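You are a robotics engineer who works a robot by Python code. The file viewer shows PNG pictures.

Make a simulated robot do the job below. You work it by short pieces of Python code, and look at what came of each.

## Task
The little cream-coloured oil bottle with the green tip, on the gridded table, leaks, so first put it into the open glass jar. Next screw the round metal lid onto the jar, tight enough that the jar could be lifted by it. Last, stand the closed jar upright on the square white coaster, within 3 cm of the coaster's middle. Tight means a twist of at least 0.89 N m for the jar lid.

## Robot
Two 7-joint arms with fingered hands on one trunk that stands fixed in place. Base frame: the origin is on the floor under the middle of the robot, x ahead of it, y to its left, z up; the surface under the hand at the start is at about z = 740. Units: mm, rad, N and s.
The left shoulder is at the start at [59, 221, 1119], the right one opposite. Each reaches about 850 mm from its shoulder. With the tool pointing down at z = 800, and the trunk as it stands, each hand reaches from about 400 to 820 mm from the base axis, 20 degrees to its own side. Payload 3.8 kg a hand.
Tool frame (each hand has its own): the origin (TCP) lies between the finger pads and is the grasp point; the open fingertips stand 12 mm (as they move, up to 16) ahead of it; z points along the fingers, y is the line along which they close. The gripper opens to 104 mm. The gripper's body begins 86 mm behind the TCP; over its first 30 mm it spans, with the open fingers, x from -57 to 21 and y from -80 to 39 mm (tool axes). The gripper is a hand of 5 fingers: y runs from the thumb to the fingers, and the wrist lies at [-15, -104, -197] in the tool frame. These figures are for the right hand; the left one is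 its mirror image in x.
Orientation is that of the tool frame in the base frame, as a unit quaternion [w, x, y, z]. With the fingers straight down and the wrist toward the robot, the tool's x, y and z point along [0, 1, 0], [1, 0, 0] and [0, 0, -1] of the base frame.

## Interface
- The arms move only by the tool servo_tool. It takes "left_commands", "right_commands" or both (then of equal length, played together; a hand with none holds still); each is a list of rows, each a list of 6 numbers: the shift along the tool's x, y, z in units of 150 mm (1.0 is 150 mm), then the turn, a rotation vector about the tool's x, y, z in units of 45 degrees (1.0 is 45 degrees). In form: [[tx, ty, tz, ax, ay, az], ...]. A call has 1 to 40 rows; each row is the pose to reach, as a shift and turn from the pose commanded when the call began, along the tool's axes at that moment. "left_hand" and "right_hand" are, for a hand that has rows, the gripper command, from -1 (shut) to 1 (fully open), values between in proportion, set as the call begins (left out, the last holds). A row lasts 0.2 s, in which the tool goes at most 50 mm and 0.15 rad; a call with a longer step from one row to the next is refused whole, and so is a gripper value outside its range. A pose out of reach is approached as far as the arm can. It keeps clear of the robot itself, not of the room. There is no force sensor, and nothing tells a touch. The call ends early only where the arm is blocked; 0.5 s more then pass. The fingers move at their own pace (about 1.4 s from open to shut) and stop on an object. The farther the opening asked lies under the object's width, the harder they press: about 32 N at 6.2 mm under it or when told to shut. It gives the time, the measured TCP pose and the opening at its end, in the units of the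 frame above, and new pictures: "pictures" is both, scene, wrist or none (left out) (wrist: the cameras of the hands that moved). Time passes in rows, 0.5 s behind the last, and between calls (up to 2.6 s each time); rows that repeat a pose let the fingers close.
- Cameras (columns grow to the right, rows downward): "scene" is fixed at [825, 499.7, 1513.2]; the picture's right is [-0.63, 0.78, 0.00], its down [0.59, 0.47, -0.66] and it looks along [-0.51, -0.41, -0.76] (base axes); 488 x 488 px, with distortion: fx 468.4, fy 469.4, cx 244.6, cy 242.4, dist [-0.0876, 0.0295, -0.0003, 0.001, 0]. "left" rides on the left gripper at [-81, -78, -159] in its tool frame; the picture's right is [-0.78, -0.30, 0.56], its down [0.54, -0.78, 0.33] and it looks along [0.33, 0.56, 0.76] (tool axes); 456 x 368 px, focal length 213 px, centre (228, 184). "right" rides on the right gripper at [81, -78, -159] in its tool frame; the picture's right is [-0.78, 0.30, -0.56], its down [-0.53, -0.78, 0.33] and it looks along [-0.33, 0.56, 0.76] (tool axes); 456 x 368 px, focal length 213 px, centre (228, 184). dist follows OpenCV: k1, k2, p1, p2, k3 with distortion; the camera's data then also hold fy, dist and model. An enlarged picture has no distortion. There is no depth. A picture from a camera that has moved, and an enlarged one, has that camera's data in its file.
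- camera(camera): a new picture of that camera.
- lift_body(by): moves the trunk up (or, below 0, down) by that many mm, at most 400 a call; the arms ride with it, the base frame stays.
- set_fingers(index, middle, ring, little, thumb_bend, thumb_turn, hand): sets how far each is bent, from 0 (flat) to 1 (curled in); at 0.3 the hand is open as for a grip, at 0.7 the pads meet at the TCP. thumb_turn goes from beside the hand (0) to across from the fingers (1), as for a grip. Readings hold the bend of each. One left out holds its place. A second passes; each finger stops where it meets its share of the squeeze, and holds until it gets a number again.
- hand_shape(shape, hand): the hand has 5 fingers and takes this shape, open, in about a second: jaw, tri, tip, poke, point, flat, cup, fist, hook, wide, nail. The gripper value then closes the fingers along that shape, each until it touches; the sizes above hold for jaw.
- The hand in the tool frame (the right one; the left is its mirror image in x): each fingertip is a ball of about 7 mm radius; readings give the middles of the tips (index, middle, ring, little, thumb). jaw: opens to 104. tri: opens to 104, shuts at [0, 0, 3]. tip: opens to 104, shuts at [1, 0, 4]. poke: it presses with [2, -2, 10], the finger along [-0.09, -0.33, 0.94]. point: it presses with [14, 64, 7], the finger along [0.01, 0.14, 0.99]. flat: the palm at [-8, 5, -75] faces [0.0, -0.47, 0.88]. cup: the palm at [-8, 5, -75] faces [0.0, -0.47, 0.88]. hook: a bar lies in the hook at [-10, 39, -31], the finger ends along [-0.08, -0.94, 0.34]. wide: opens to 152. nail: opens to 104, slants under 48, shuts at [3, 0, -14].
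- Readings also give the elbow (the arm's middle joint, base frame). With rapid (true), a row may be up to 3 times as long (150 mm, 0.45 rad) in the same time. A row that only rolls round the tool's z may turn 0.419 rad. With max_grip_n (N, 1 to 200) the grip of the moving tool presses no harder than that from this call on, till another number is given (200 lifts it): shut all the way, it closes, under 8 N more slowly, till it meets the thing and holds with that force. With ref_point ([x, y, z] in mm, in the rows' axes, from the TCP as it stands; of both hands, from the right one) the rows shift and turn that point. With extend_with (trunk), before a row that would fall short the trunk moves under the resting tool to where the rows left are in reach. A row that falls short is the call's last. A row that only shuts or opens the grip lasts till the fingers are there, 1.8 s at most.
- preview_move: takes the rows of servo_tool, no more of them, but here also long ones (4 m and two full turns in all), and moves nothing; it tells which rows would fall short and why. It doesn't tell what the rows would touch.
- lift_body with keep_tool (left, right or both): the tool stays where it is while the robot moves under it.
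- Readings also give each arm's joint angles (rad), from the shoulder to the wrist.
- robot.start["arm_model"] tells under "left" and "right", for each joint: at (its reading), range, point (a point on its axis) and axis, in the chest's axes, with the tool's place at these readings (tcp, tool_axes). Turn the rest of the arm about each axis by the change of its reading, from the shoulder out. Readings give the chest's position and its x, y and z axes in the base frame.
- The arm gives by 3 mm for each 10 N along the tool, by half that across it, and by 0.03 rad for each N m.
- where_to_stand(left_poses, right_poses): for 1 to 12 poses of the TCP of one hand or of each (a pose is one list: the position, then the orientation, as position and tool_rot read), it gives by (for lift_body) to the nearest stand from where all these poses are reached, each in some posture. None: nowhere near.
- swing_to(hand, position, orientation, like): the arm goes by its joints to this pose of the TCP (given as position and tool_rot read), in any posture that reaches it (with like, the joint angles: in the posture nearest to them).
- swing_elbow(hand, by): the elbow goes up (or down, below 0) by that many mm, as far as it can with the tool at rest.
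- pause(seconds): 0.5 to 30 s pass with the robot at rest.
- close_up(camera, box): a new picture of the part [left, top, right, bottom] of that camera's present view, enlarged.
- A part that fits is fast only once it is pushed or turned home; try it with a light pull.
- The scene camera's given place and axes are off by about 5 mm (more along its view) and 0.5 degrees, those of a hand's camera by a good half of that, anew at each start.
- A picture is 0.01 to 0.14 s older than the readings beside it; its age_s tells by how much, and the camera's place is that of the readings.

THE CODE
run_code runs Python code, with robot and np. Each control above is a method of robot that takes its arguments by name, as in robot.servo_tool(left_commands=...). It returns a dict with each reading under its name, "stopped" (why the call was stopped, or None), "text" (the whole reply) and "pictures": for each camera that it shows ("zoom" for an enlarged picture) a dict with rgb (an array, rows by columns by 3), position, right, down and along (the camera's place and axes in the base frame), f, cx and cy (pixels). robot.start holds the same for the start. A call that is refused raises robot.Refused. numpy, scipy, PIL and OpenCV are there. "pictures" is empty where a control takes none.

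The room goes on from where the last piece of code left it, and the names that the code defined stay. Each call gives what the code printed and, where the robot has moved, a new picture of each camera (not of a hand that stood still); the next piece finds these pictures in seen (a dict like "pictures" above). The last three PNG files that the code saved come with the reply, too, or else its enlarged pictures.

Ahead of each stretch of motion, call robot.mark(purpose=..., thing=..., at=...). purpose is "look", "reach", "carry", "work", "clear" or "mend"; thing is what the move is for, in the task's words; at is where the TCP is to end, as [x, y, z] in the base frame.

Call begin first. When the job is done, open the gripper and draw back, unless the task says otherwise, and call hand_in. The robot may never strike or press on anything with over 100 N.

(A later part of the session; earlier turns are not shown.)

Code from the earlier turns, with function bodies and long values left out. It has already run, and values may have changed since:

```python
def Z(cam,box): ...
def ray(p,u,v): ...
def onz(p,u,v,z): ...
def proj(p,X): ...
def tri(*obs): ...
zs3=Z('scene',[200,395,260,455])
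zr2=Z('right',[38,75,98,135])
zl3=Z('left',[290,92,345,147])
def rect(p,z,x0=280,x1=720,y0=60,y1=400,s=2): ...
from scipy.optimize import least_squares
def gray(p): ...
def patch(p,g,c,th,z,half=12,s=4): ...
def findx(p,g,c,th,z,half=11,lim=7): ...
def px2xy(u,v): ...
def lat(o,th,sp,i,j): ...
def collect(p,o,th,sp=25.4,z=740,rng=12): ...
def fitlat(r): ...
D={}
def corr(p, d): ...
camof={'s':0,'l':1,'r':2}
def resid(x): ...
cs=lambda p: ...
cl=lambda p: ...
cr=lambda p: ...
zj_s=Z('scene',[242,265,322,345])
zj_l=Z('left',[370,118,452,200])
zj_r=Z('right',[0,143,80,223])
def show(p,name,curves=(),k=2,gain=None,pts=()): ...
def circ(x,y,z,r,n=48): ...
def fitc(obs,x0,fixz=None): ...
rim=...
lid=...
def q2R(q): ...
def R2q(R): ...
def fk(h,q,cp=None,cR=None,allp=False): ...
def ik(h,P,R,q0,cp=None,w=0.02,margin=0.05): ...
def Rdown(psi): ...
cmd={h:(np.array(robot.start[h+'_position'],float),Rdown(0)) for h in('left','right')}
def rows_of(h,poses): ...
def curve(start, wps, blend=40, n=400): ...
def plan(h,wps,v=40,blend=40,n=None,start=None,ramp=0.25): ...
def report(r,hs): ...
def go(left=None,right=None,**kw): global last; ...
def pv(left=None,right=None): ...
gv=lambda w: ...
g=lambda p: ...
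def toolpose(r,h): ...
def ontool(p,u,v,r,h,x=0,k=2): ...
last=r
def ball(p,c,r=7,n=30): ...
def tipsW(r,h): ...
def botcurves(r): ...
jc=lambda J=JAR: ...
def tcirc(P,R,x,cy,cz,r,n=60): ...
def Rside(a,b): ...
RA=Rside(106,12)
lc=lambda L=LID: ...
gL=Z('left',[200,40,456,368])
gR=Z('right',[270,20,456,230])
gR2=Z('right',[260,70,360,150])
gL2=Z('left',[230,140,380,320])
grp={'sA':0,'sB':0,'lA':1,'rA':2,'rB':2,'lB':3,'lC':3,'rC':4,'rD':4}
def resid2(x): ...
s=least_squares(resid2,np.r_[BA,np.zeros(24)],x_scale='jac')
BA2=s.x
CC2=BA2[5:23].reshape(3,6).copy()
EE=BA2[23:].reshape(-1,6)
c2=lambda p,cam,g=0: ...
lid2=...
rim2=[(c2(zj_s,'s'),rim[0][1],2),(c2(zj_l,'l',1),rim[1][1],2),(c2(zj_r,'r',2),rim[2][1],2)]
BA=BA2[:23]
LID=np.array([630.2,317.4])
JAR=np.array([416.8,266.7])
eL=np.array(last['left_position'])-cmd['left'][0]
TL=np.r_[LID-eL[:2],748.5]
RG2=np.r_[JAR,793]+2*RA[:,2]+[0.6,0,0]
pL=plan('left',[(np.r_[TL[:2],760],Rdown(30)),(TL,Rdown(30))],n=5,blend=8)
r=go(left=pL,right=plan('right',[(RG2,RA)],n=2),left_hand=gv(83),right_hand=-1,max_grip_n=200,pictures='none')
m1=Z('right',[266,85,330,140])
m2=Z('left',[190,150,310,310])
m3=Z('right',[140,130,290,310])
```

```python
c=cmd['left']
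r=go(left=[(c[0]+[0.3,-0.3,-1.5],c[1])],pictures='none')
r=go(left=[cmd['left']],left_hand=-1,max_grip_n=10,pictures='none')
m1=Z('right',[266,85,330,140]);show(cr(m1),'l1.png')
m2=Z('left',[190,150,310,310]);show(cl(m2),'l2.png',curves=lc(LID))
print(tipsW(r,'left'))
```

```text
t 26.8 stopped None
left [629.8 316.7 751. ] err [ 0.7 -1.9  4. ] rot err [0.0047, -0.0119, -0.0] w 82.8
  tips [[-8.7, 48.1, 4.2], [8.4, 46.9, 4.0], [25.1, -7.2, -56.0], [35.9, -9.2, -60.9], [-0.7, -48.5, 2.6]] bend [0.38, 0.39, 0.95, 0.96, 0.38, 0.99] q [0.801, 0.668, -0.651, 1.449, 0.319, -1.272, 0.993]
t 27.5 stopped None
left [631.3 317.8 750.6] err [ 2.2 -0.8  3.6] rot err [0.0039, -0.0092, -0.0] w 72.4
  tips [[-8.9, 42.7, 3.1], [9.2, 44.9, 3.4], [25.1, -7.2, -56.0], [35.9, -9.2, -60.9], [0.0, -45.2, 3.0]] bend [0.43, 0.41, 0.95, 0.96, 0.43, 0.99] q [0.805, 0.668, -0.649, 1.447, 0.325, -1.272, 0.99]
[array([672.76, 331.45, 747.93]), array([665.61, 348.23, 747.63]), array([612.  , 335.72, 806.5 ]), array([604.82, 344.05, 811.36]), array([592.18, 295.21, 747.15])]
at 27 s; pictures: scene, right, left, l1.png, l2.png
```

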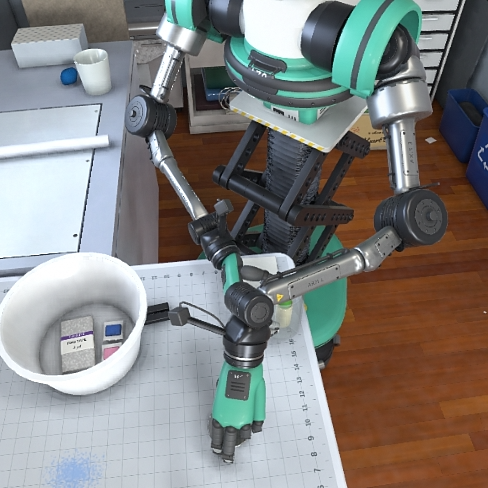

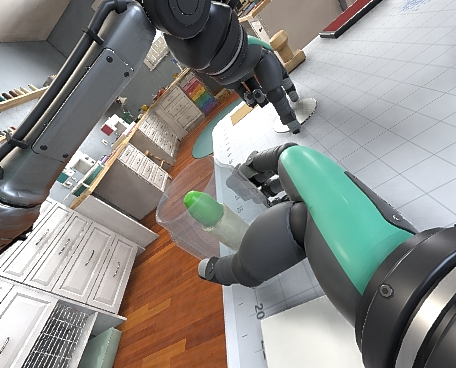

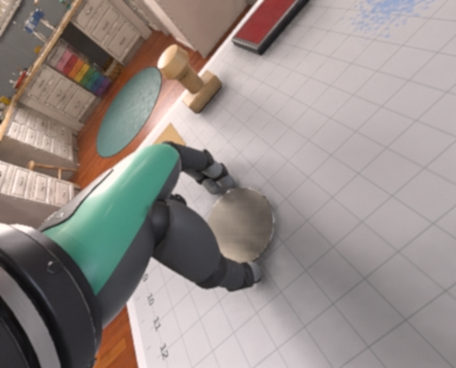

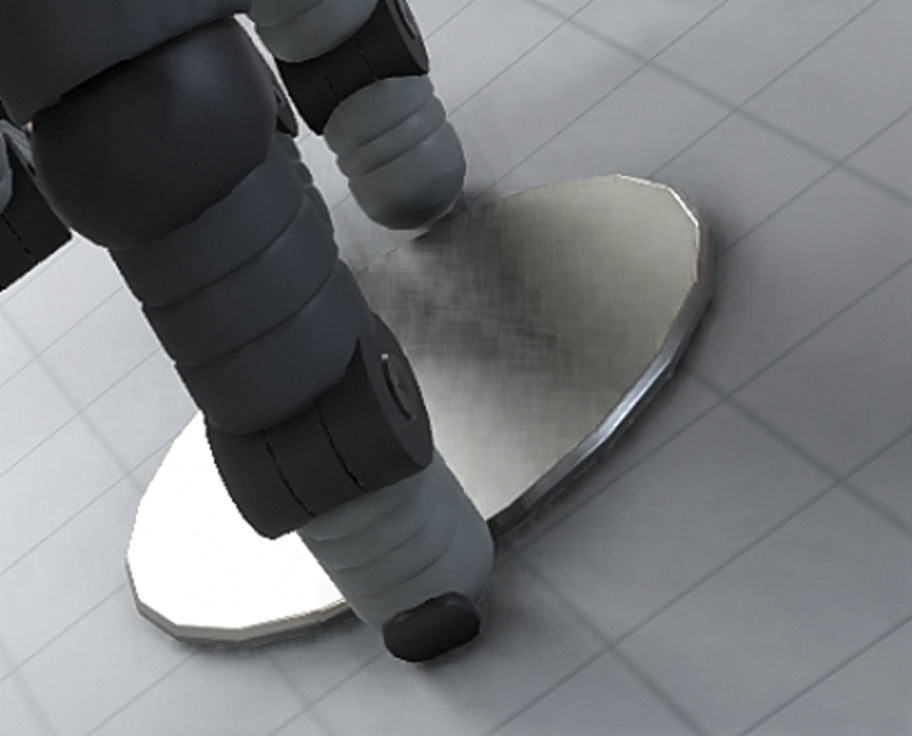

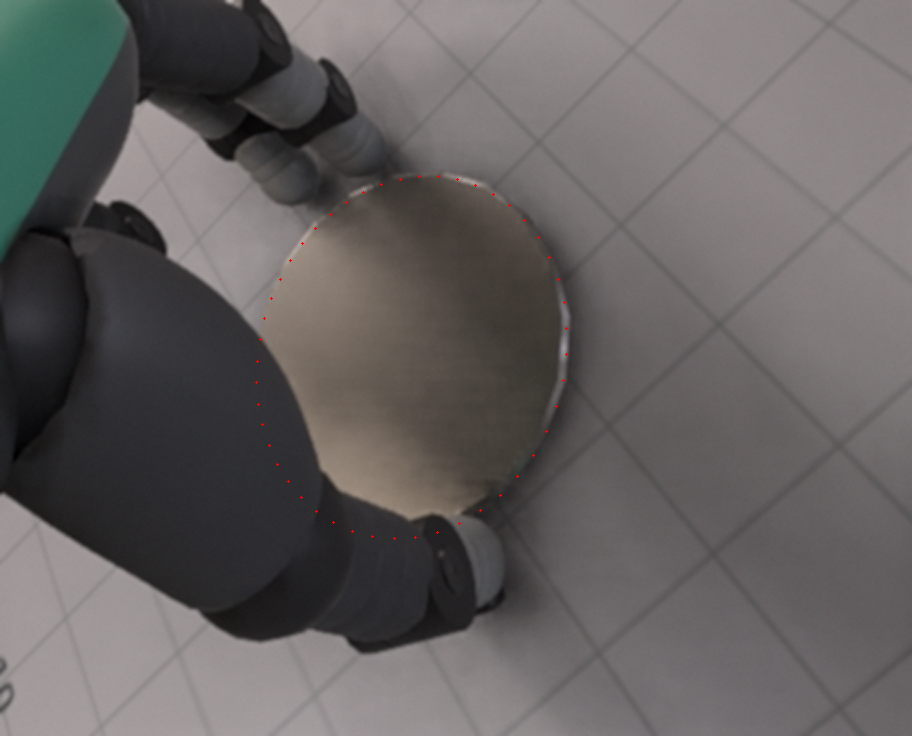

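```python
c=cmd['left']
r=go(left=[(c[0]+[0,0,0.8],c[1])]*4,left_hand=-1,max_grip_n=15,pictures='none')
m1=Z('right',[266,85,330,140]);show(cr(m1),'l1.png')
m2=Z('left',[190,150,310,310]);show(cl(m2),'l2.png',curves=lc(LID))
print([(t,np.linalg.norm(t[:2]-LID).round(1)) for t in tipsW(r,'left')])
```

```text
t 28.8 stopped None
left [630.  318.3 752.6] err [ 0.9 -0.3  4.8] rot err [-0.0003, -0.0045, -0.0] w 59.3
  tips [[-8.9, 36.0, 3.5], [9.3, 37.1, 4.2], [24.9, -6.7, -59.2], [36.8, -7.5, -64.7], [0.4, -36.2, 3.7]] bend [0.48, 0.47, 0.97, 0.98, 0.47, 1.0] q [0.803, 0.67, -0.648, 1.45, 0.332, -1.278, 0.988]
[(array([665.64, 328.59, 749.26]), np.float64(37.2)), (array([657.5 , 344.9 , 748.52]), np.float64(38.8)), (array([611.48, 336.53, 811.71]), np.float64(26.8)), (array([604.82, 346.44, 817.18]), np.float64(38.6)), (array([598.47, 300.55, 748.76]), np.float64(35.9))]
at 29 s; pictures: scene, left, l1.png, l2.png
```

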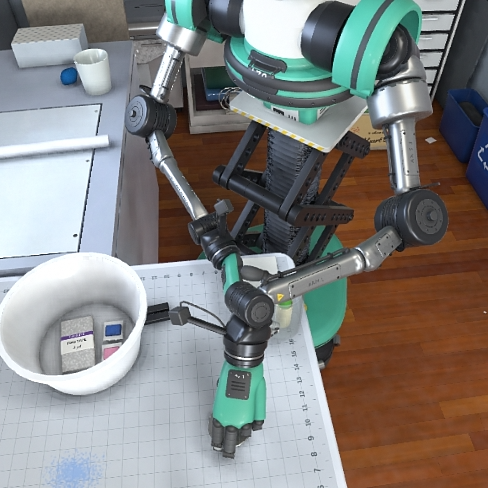

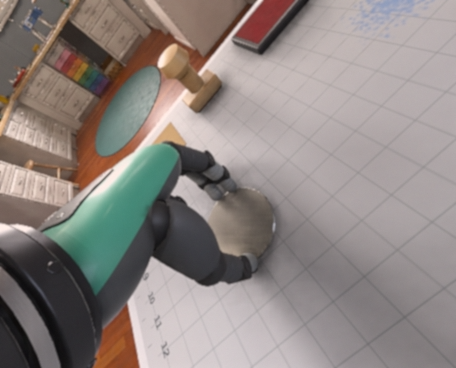

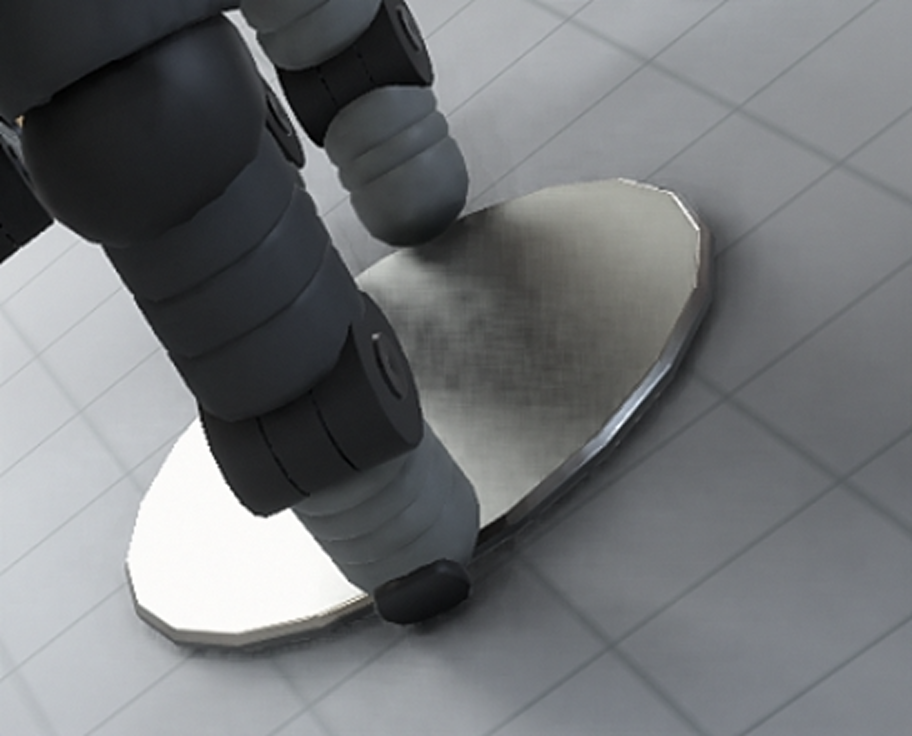

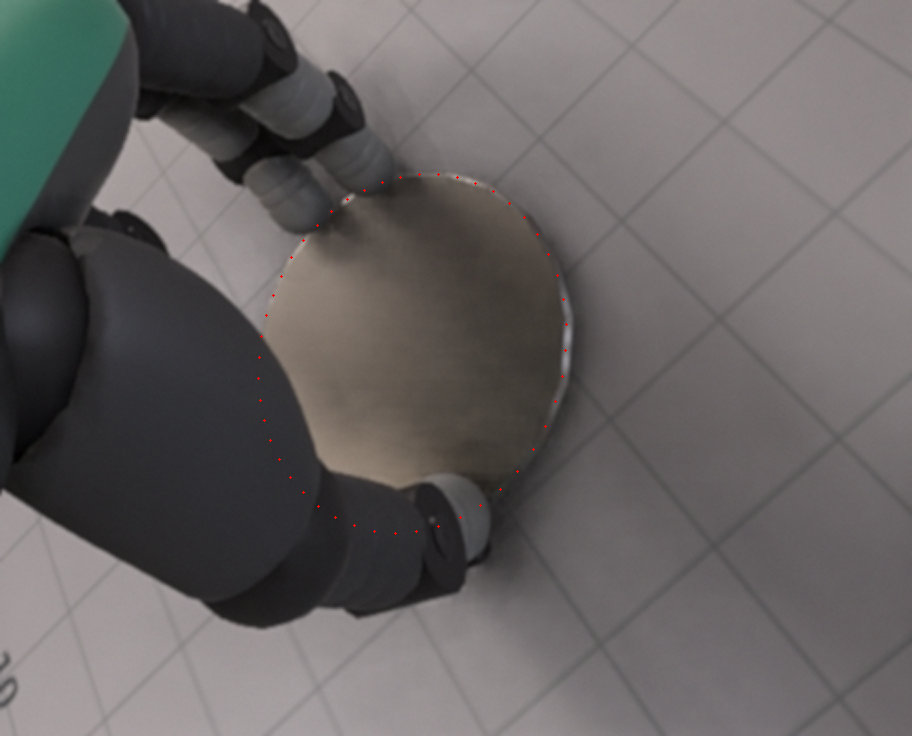

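```python
m1=Z('right',[284,115,308,139]);show(cr(m1),'l1.png',gain=(0,1.6),curves=[ball(m1,tipsW(last,'left')[4])])
m2=Z('left',[230,245,275,295]);show(cl(m2),'l2.png',gain=(0,1.8),curves=[ball(m2,tipsW(last,'left')[4])])
# table edge from start pictures
e1=Z('scene',[270,330,370,488]);show(cs(e1),'l3.png')
```

```text
at 29 s; pictures: l1.png, l2.png, l3.png
```

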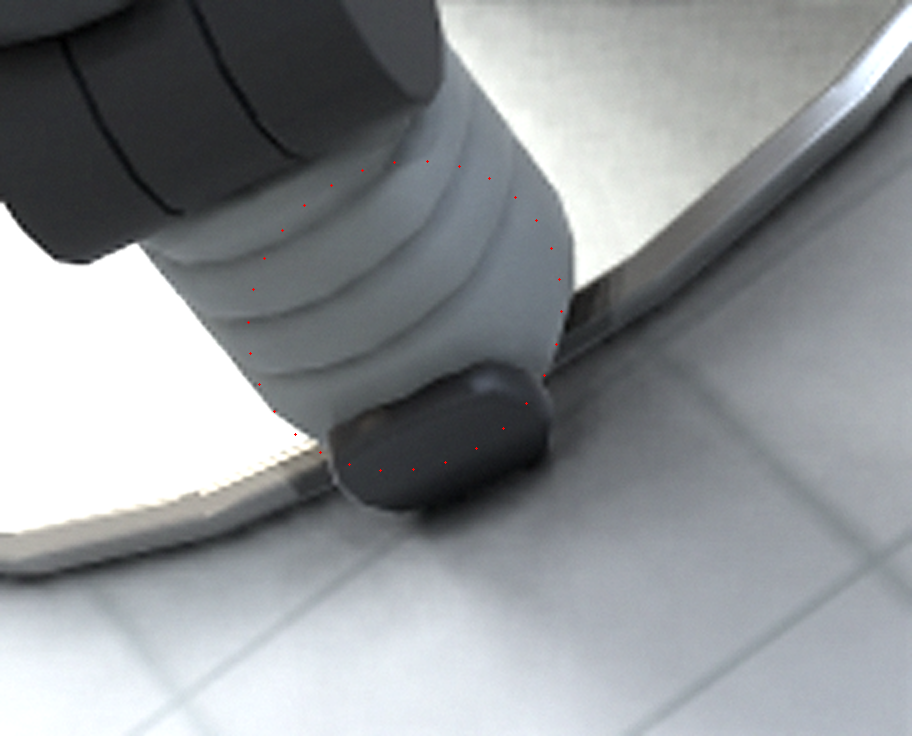

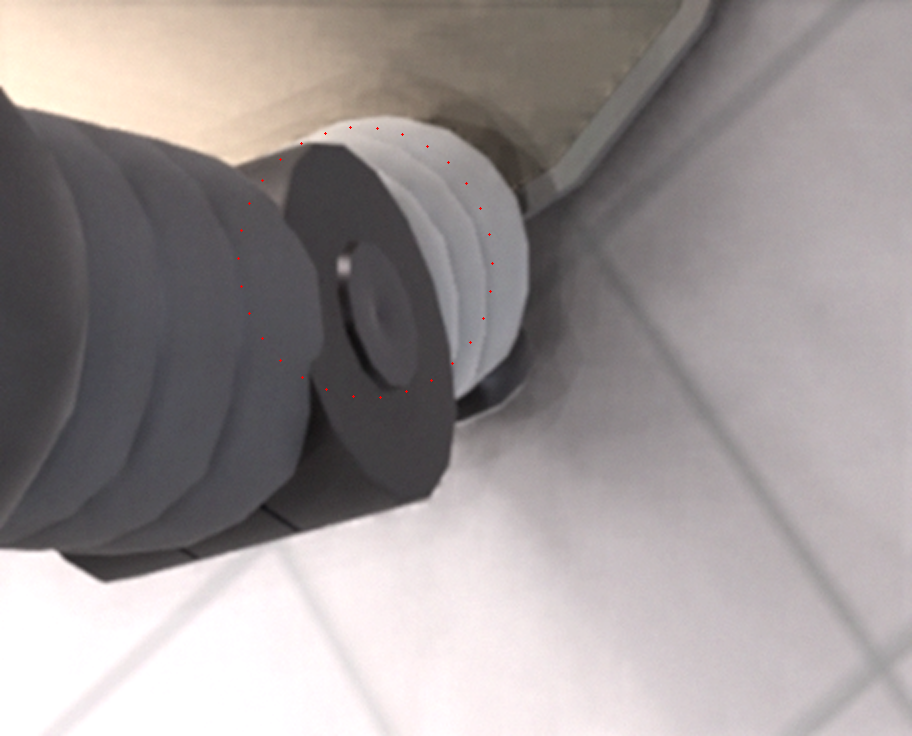

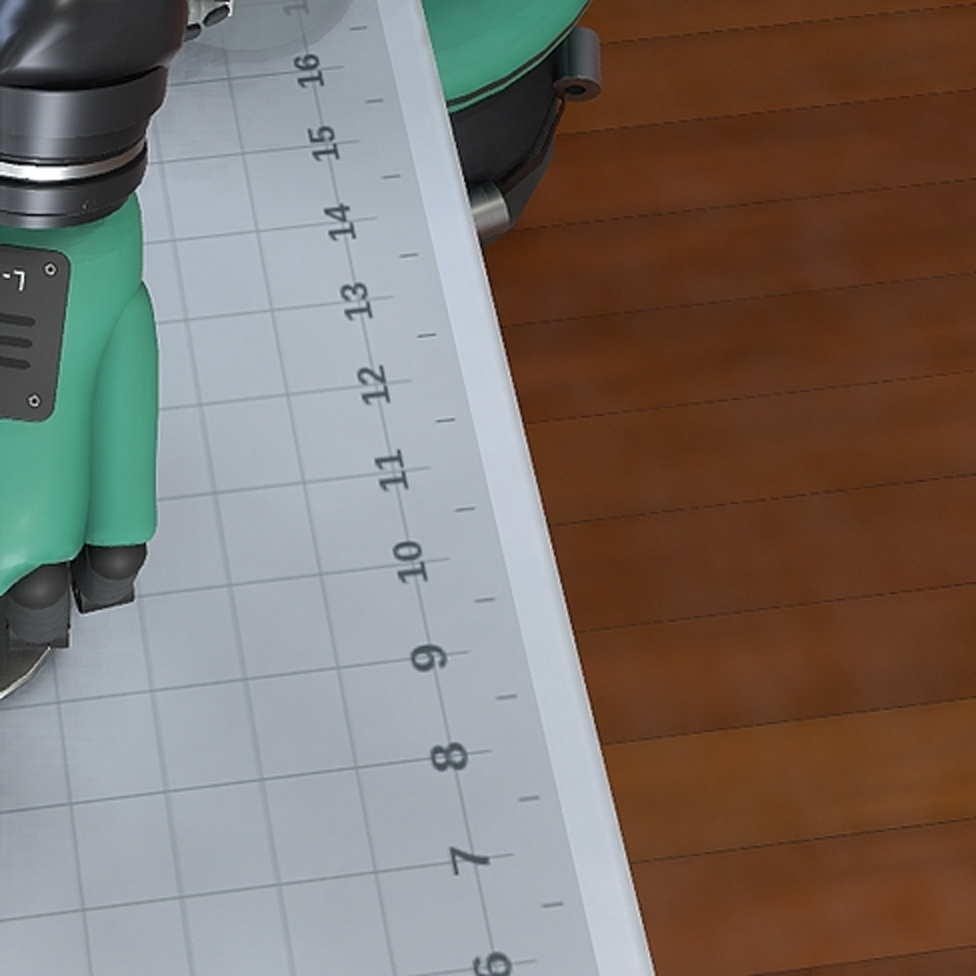

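```python
for u,v in[(415,512),(547,458),(480,490)]:
    X=onz(c2(m1,'r',4),u/2,v/2,741);print(X,np.linalg.norm(X[:2]-LID))
for u,v in[(330,487),(555,378),(660,308)]:
    X=onz(c2(m1,'r',4),u/2,v/2,741);print('lid edge',X,np.linalg.norm(X[:2]-LID))
e1=Z('scene',[202,420,252,470]);show(cs(e1),'l3.png',gain=(0,1.4),curves=[circ(*LID,742,36.8,90)])
m1b=Z('right',[282,92,306,116]);show(cr(m1b),'l1.png',gain=(0,1.6))
m2b=Z('left',[200,165,250,210]);show(cl(m2b),'l2.png',gain=(0,1.8))
```

```text
[594.16 302.4  741.  ] 39.0357401660655
[596.01 295.96 741.  ] 40.351019467536716
[594.74 299.06 741.  ] 39.91886103223113
lid edge [597.44 308.67 741.  ] 33.90239734676876
lid edge [601.82 297.96 741.  ] 34.39711593391664
lid edge [605.23 293.71 741.  ] 34.41609982744337
at 29 s; pictures: l3.png, l1.png, l2.png
```

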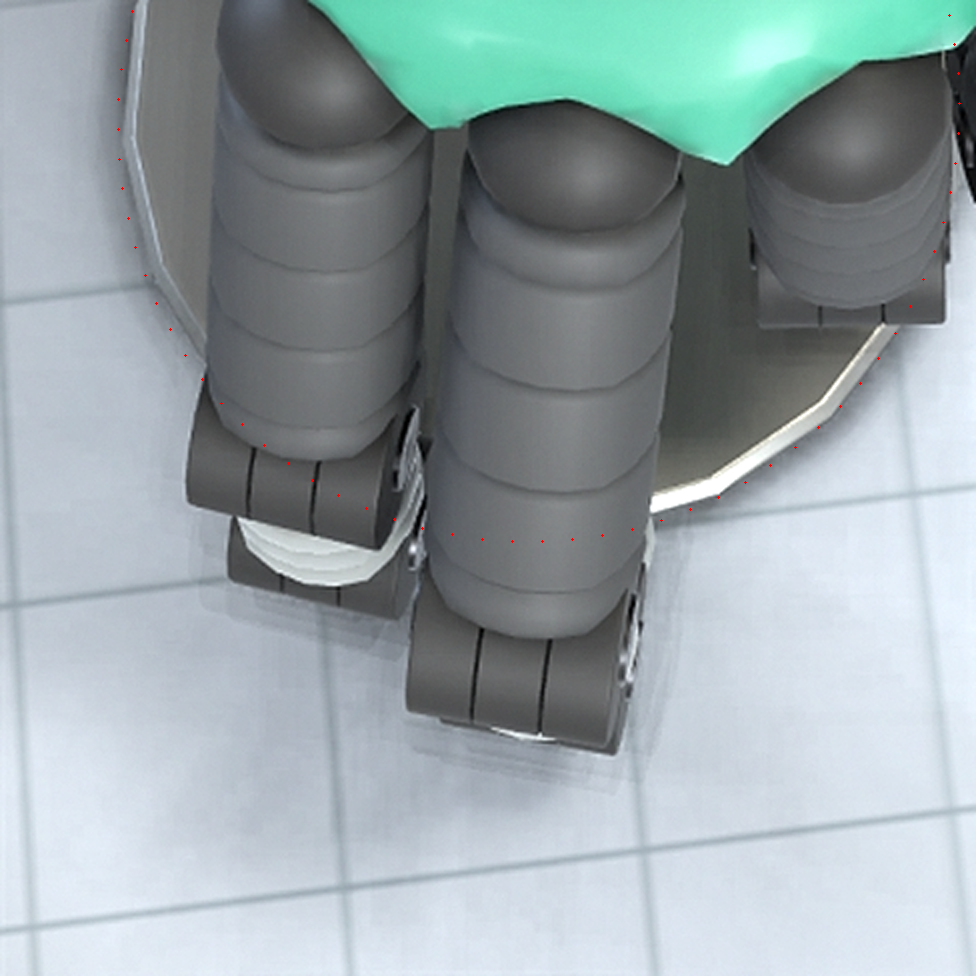

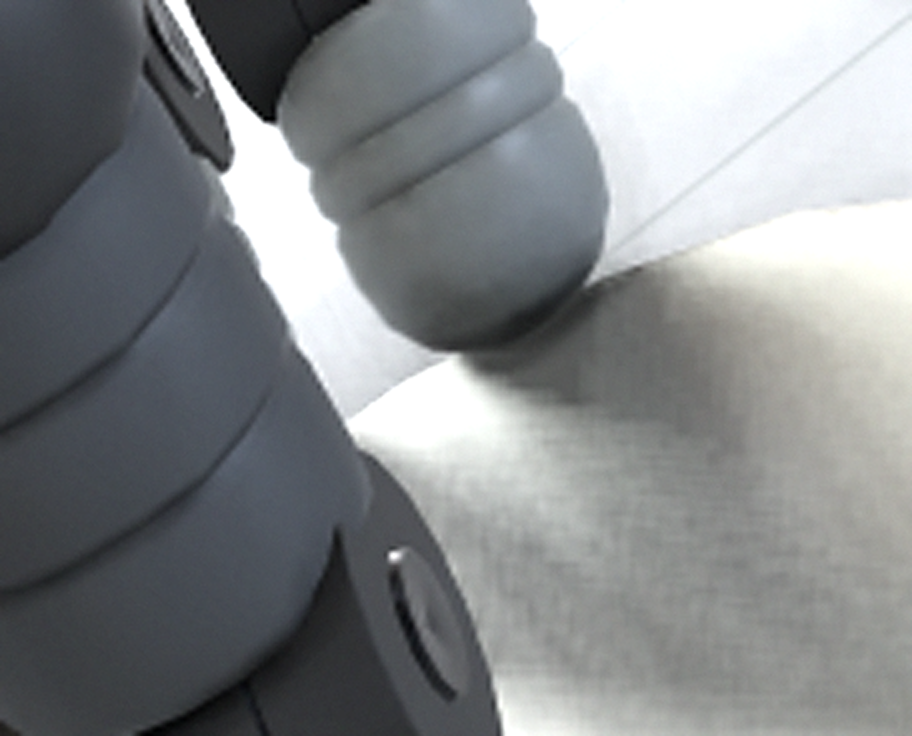

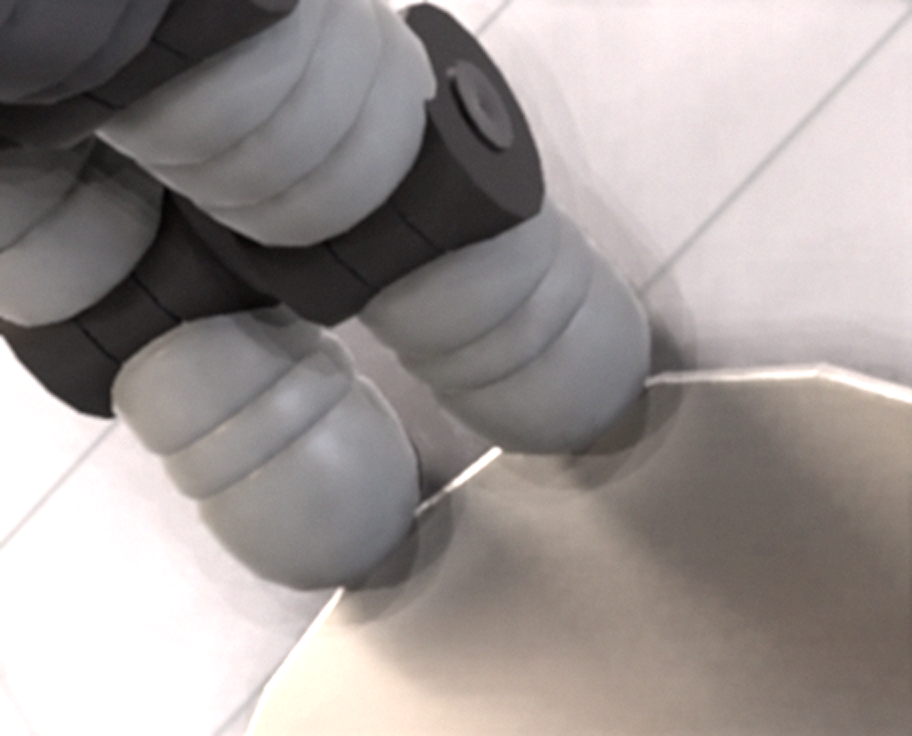

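```python
c=cmd['left']
r=go(left=[(c[0]+[0,0,1.5],c[1])]*4,left_hand=gv(40),max_grip_n=20,pictures='none')
m1=Z('right',[276,105,312,141]);show(cr(m1),'l1.png',gain=(0,1.4))
m2=Z('left',[190,150,310,310]);show(cl(m2),'l2.png',curves=lc(LID))
print([(t,np.linalg.norm(t[:2]-LID).round(1)) for t in tipsW(r,'left')])
```

```text
t 30.1 stopped None
left [629.4 317.2 752.9] err [ 0.3 -1.4  3.6] rot err [0.0015, -0.0055, 0.0017] w 51.8
  tips [[-8.2, 32.6, 4.1], [8.9, 36.0, 3.6], [24.8, -5.3, -63.1], [37.0, -5.9, -68.4], [0.0, -33.5, 3.0]] bend [0.5, 0.48, 1.0, 1.0, 0.5, 1.0] q [0.805, 0.67, -0.648, 1.452, 0.328, -1.279, 0.99]
[(array([661.74, 326.46, 748.99]), np.float64(32.8)), (array([656.1 , 342.96, 749.48]), np.float64(36.4)), (array([612.03, 335.91, 815.93]), np.float64(25.9)), (array([605.37, 346.15, 821.21]), np.float64(38.0)), (array([600.43, 300.41, 749.72]), np.float64(34.3))]
at 30 s; pictures: scene, left, l1.png, l2.png
```

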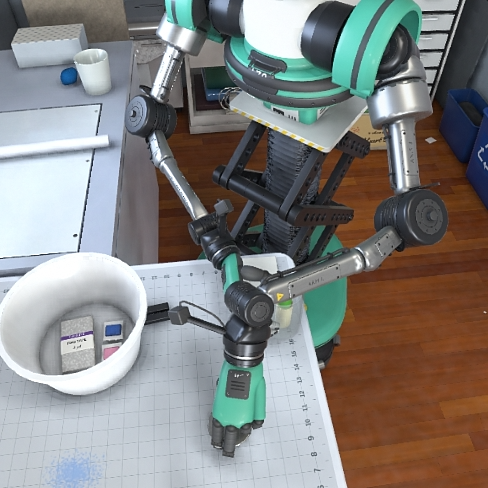

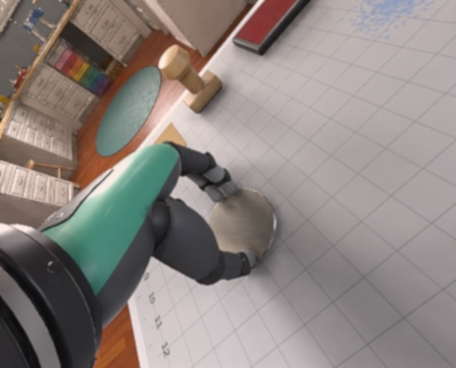

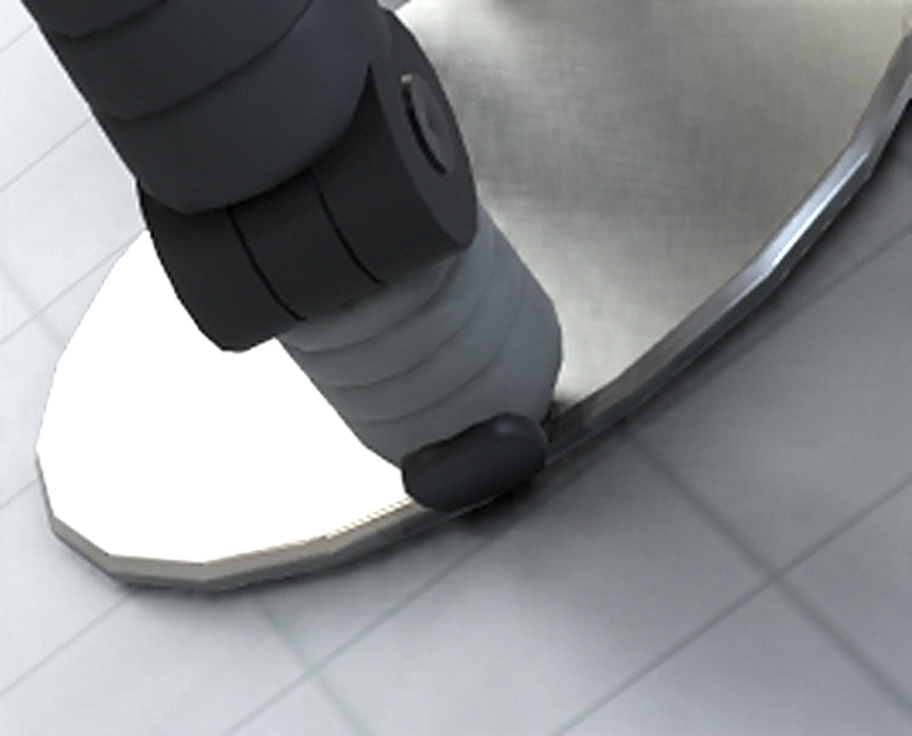

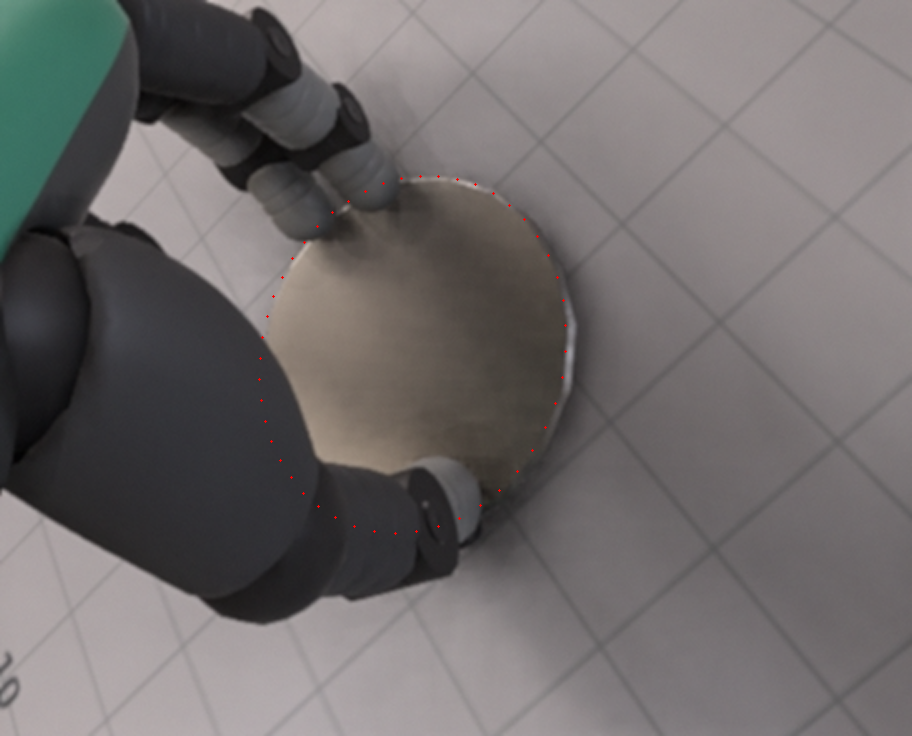

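```python
robot.mark(purpose='carry',thing='round metal lid',at=[*JAR,857])
c=cmd['left']
r=go(left=[(c[0]+[0,0,dz],c[1]) for dz in(1.5,3.5,6,9,12,14)],pictures='none')
m1=Z('right',[260,80,330,140]);show(cr(m1),'l1.png')
m2=Z('left',[190,150,310,310]);show(cl(m2),'l2.png',curves=lc(LID))
print([(t,np.linalg.norm(t[:2]-LID).round(1)) for t in tipsW(r,'left')])
```

```text
t 31.8 stopped None
left [627.9 317.5 765.9] err [-1.2 -1.1  2.6] rot err [0.0, 0.0, -0.0] w 49.6
  tips [[-9.6, 31.6, 3.2], [8.0, 34.8, 3.8], [25.1, -4.0, -64.6], [36.7, -5.0, -70.0], [1.2, -34.6, 3.6]] bend [0.51, 0.48, 1.0, 1.0, 0.53, 1.0] q [0.815, 0.677, -0.637, 1.473, 0.344, -1.312, 0.977]
[(array([660.07, 324.99, 762.7 ]), np.float64(30.8)), (array([654.04, 341.83, 762.1 ]), np.float64(34.1)), (array([611.89, 337.24, 830.5 ]), np.float64(27.0)), (array([605.22, 346.78, 835.9 ]), np.float64(38.6)), (array([597.34, 301.24, 762.3 ]), np.float64(36.6))]
at 32 s; pictures: scene, left, l1.png, l2.png
```

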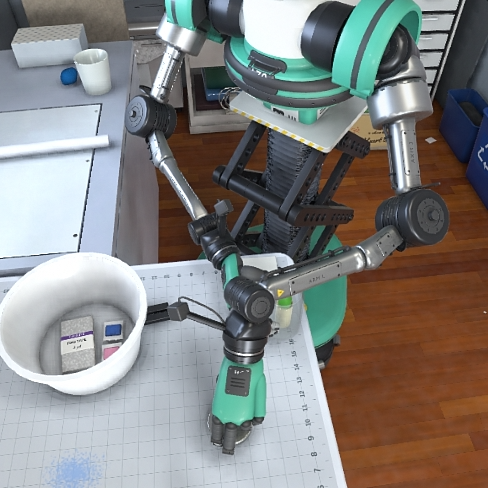

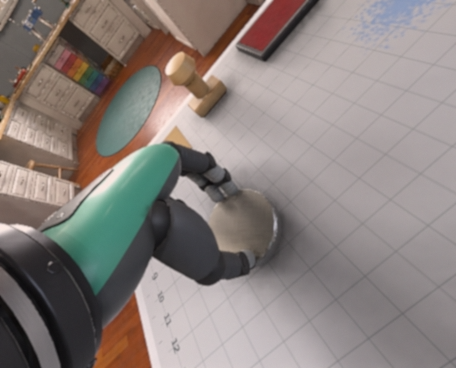

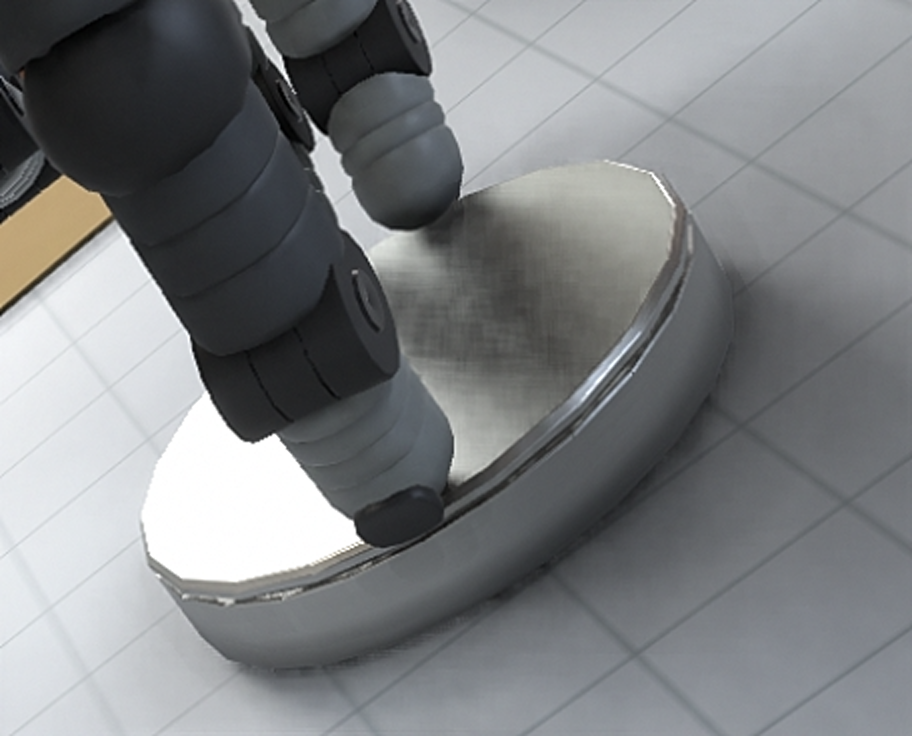

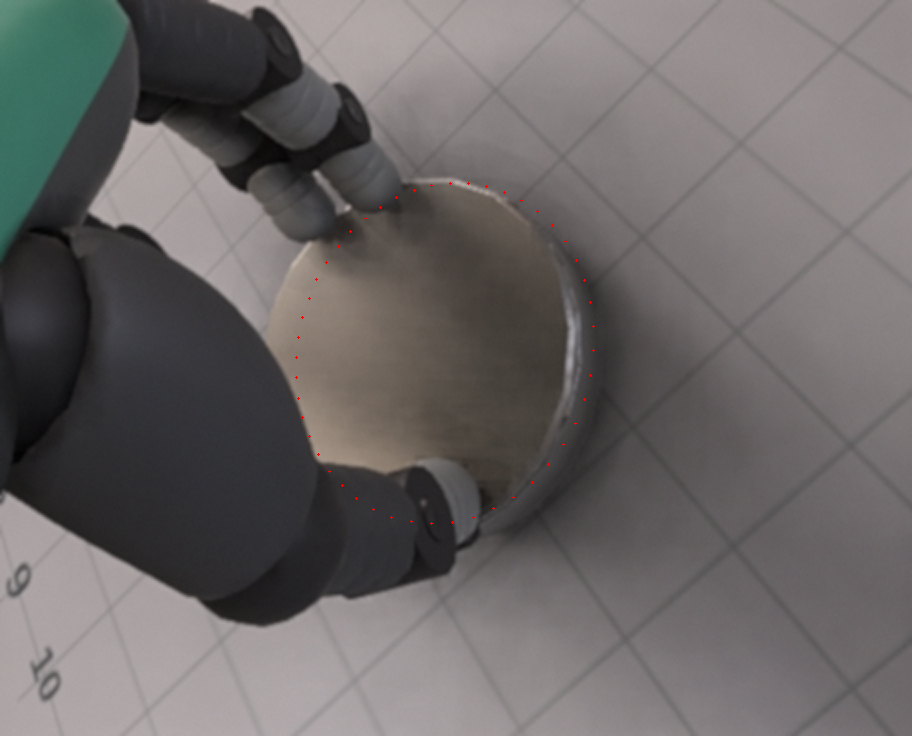

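```python
m2=Z('left',[200,180,290,270]);show(cl(m2),'l2.png')
for ps1 in(60,90):
    seq=[(np.r_[LID,800],Rdown(30)),(np.r_[540,295,895],Rdown(45)),(np.r_[JAR,895],Rdown(ps1)),(np.r_[JAR,857],Rdown(ps1))]+[(np.r_[JAR,856],Rdown(s_)) for s_ in range(ps1-10,-200,-10)]
    print(ps1,len(seq));pv(left=seq)
```

```text
60 29
left hand would fall short: row 26, 27, 28, 29 (row 26: joint 6, 7 at its end (1 is at the shoulder); short by 3.0 mm and 1.536 rad; another posture of the arm reaches the last pose; with extend_with the robot looks for a place from which the rows are in reach)
left fingertips at the last pose, as now bent (base frame): [[386.0, 280.0, 853.0], [380.0, 264.0, 853.0], [416.0, 240.0, 922.0], [416.0, 228.0, 927.0], [450.0, 259.0, 854.0]]
90 32
left hand would fall short: row 29, 30, 31, 32 (row 29: joint 3, 7 at its end (1 is at the shoulder); short by 3.0 mm and 1.449 rad; another posture of the arm reaches the last pose; with extend_with the robot looks for a place from which the rows are in reach)
left fingertips at the last pose, as now bent (base frame): [[386.0, 280.0, 853.0], [380.0, 264.0, 853.0], [416.0, 240.0, 922.0], [416.0, 228.0, 927.0], [450.0, 259.0, 854.0]]
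at 32 s; pictures: scene, l2.png
```

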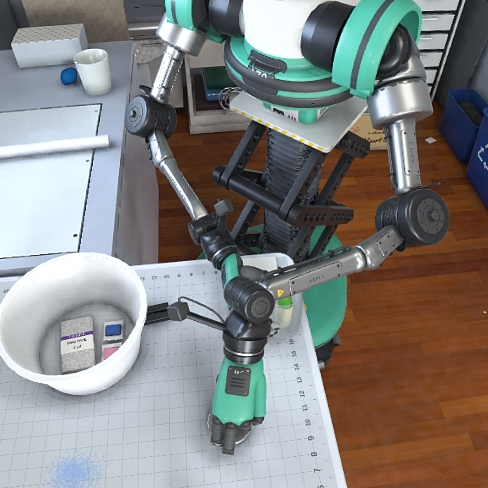

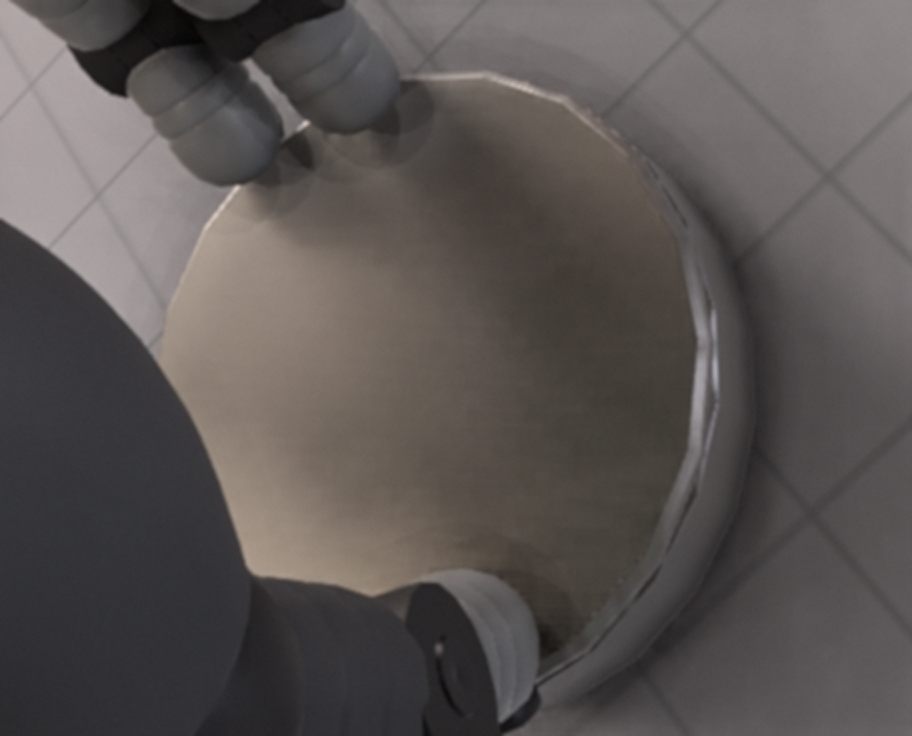

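```python
def lid_in_tool(p,pts,r,zt=None):
    P,R=toolpose(r,'left');os_=[];ds=[]
    for u,v in pts:
        o,d=ray(p,(u+.5)/2-.5,(v+.5)/2-.5);os_.append(R.T@(o-P));ds.append(R.T@d)
    os_,ds=np.array(os_),np.array(ds)
    def f(q):
        z=q[2] if zt is None else zt
        X=os_+ds*((z-os_[:,2])/ds[:,2])[:,None];return np.hypot(X[:,0]-q[0],X[:,1]-q[1])-35.8
    s=least_squares(f,[0,0,10]);return s.x,s.fun.round(1)
pts=[(487,78),(563,101),(627,152),(675,232),(697,335),(690,445),(652,545),(598,622),(208,230),(175,300),(405,80)]
print(lid_in_tool(cl(m2),pts,last),lid_in_tool(cl(m2),pts,last,9.9))
LT=lid_in_tool(cl(m2),pts,last,9.9)[0];LT[2]=9.9
R9=Rdown(90)
T=np.r_[JAR,0]-R9@LT;T[2]=893
c=cmd['left']
p=plan('left',[(c[0]+[0,0,70],Rdown(32)),(np.r_[520,290,900],Rdown(55)),(T+[0,0,7],R9),(T,R9)],v=30,blend=50)
print(len(p),T);pv(left=p)
robot.mark(purpose='carry',thing='round metal lid',at=[*JAR,857])
r=go(left=p,pictures='none')
m1=Z('right',[90,70,270,260]);show(cr(m1),'l1.png',curves=jc(JAR))
m2=Z('left',[180,150,330,310]);show(cl(m2),'l2.png',curves=jc(JAR))
k5=Z('scene',[235,245,335,350]);show(cs(k5),'l3.png',curves=jc(JAR))
```

```text
(array([ 0.27, -0.77, 11.6 ]), array([-0.1,  0.2,  0.2,  0. , -0.2, -0.1, -0.1,  0.2, -0.1,  0.1, -0. ])) (array([-0.18, -1.7 , 10.  ]), array([-0.1,  0.2,  0.2, -0. , -0.3, -0.3, -0.4, -0.2, -0.5, -0.5, -0.1]))
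18 [416.62 268.4  893.  ]
every row is in reach
left fingertips at the last pose, as now bent (base frame): [[425.0, 299.0, 890.0], [408.0, 302.0, 890.0], [391.0, 264.0, 959.0], [379.0, 262.0, 964.0], [415.0, 233.0, 891.0]]
t 35.8 stopped None
left [416.9 268.  891.6] err [ 0.28 -0.4  -1.4 ] rot err [-0.0, -0.002, 0.0] w 49.0
  tips [[-9.6, 31.6, 3.2], [8.8, 34.9, 4.5], [25.1, -4.0, -64.6], [36.7, -5.0, -70.0], [1.2, -34.6, 3.6]] bend [0.51, 0.48, 1.0, 1.0, 0.54, 1.0] q [1.957, 0.976, -1.892, 2.154, 1.321, -1.974, 2.695]
at 36 s; pictures: scene, left, l1.png, l2.png, l3.png
```

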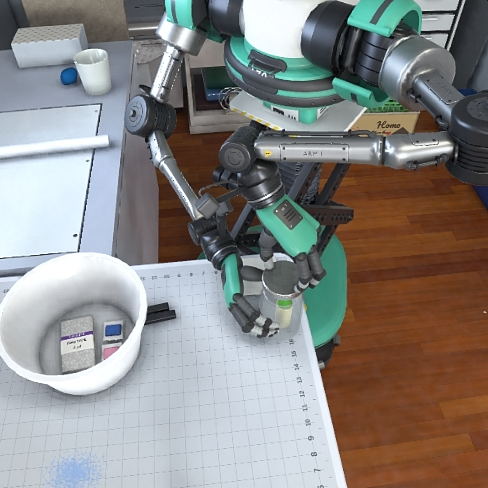

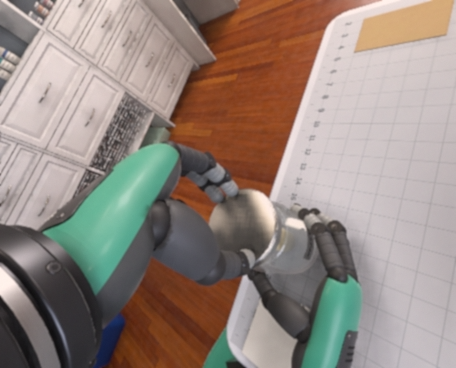

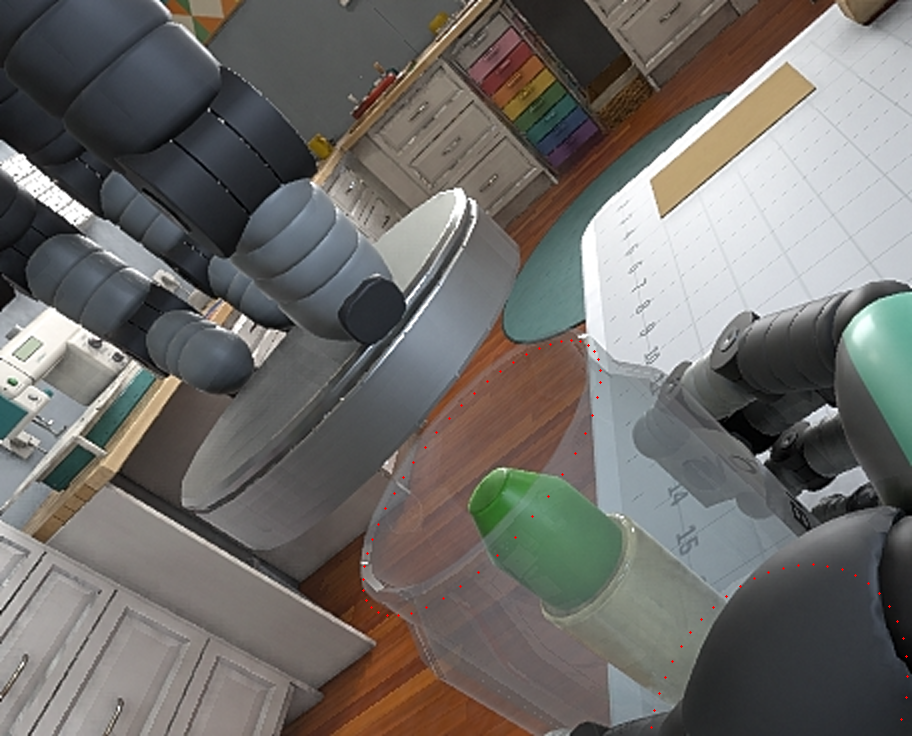

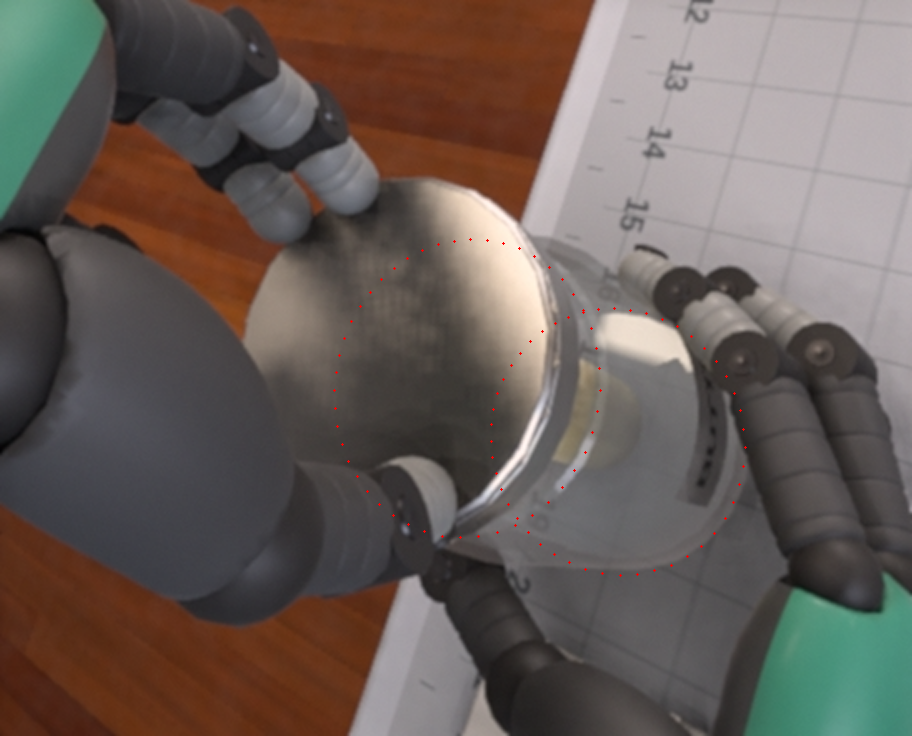

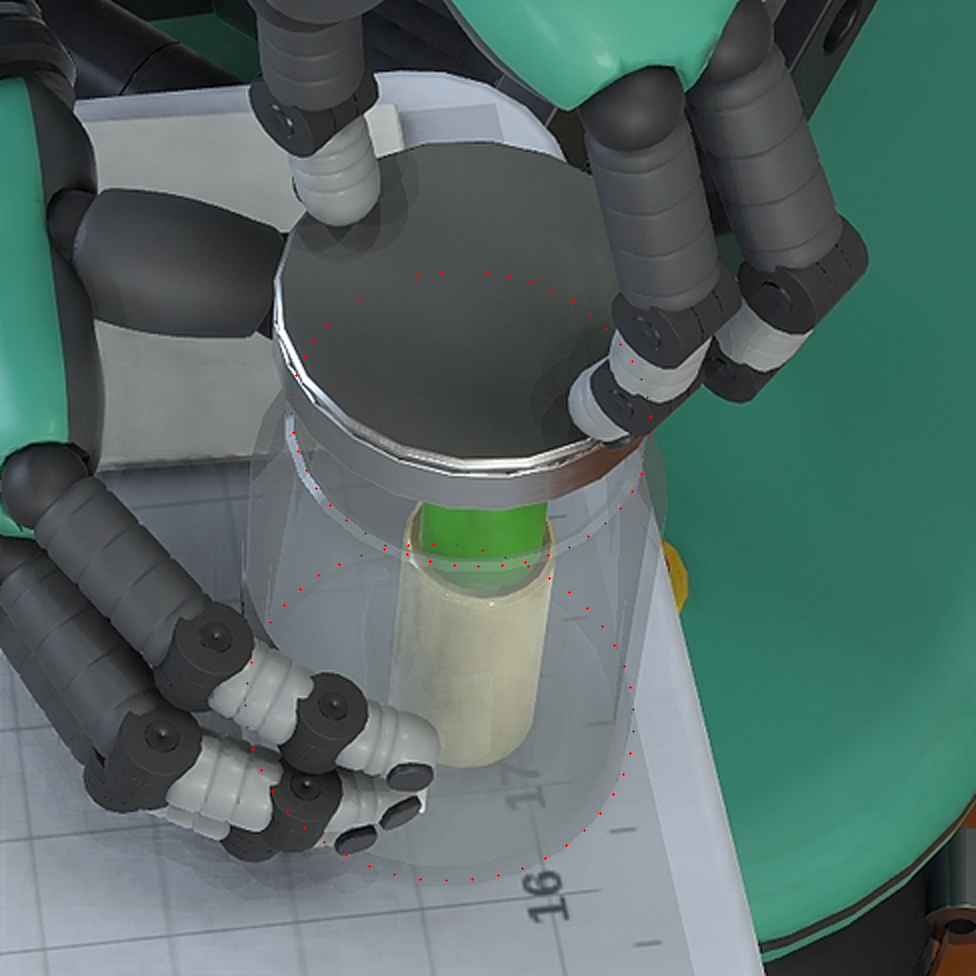

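```python
P,R=toolpose(last,'left');Lc=P+R@LT;print(Lc)
cvs=[circ(*Lc,35.8),circ(Lc[0],Lc[1],Lc[2]-15,36.8),circ(*JAR,845.2,33.65)]
n1=Z('right',[105,105,235,235]);show(cr(n1),'l1.png',curves=cvs)
n2=Z('scene',[252,252,316,316]);show(cs(n2),'l2.png',curves=cvs,gain=(30,1.4))
n3=Z('left',[200,180,305,280]);show(cl(n3),'l3.png',curves=cvs)
```

```text
[417.1 266.3 881.7]
at 36 s; pictures: l1.png, l2.png, l3.png
```

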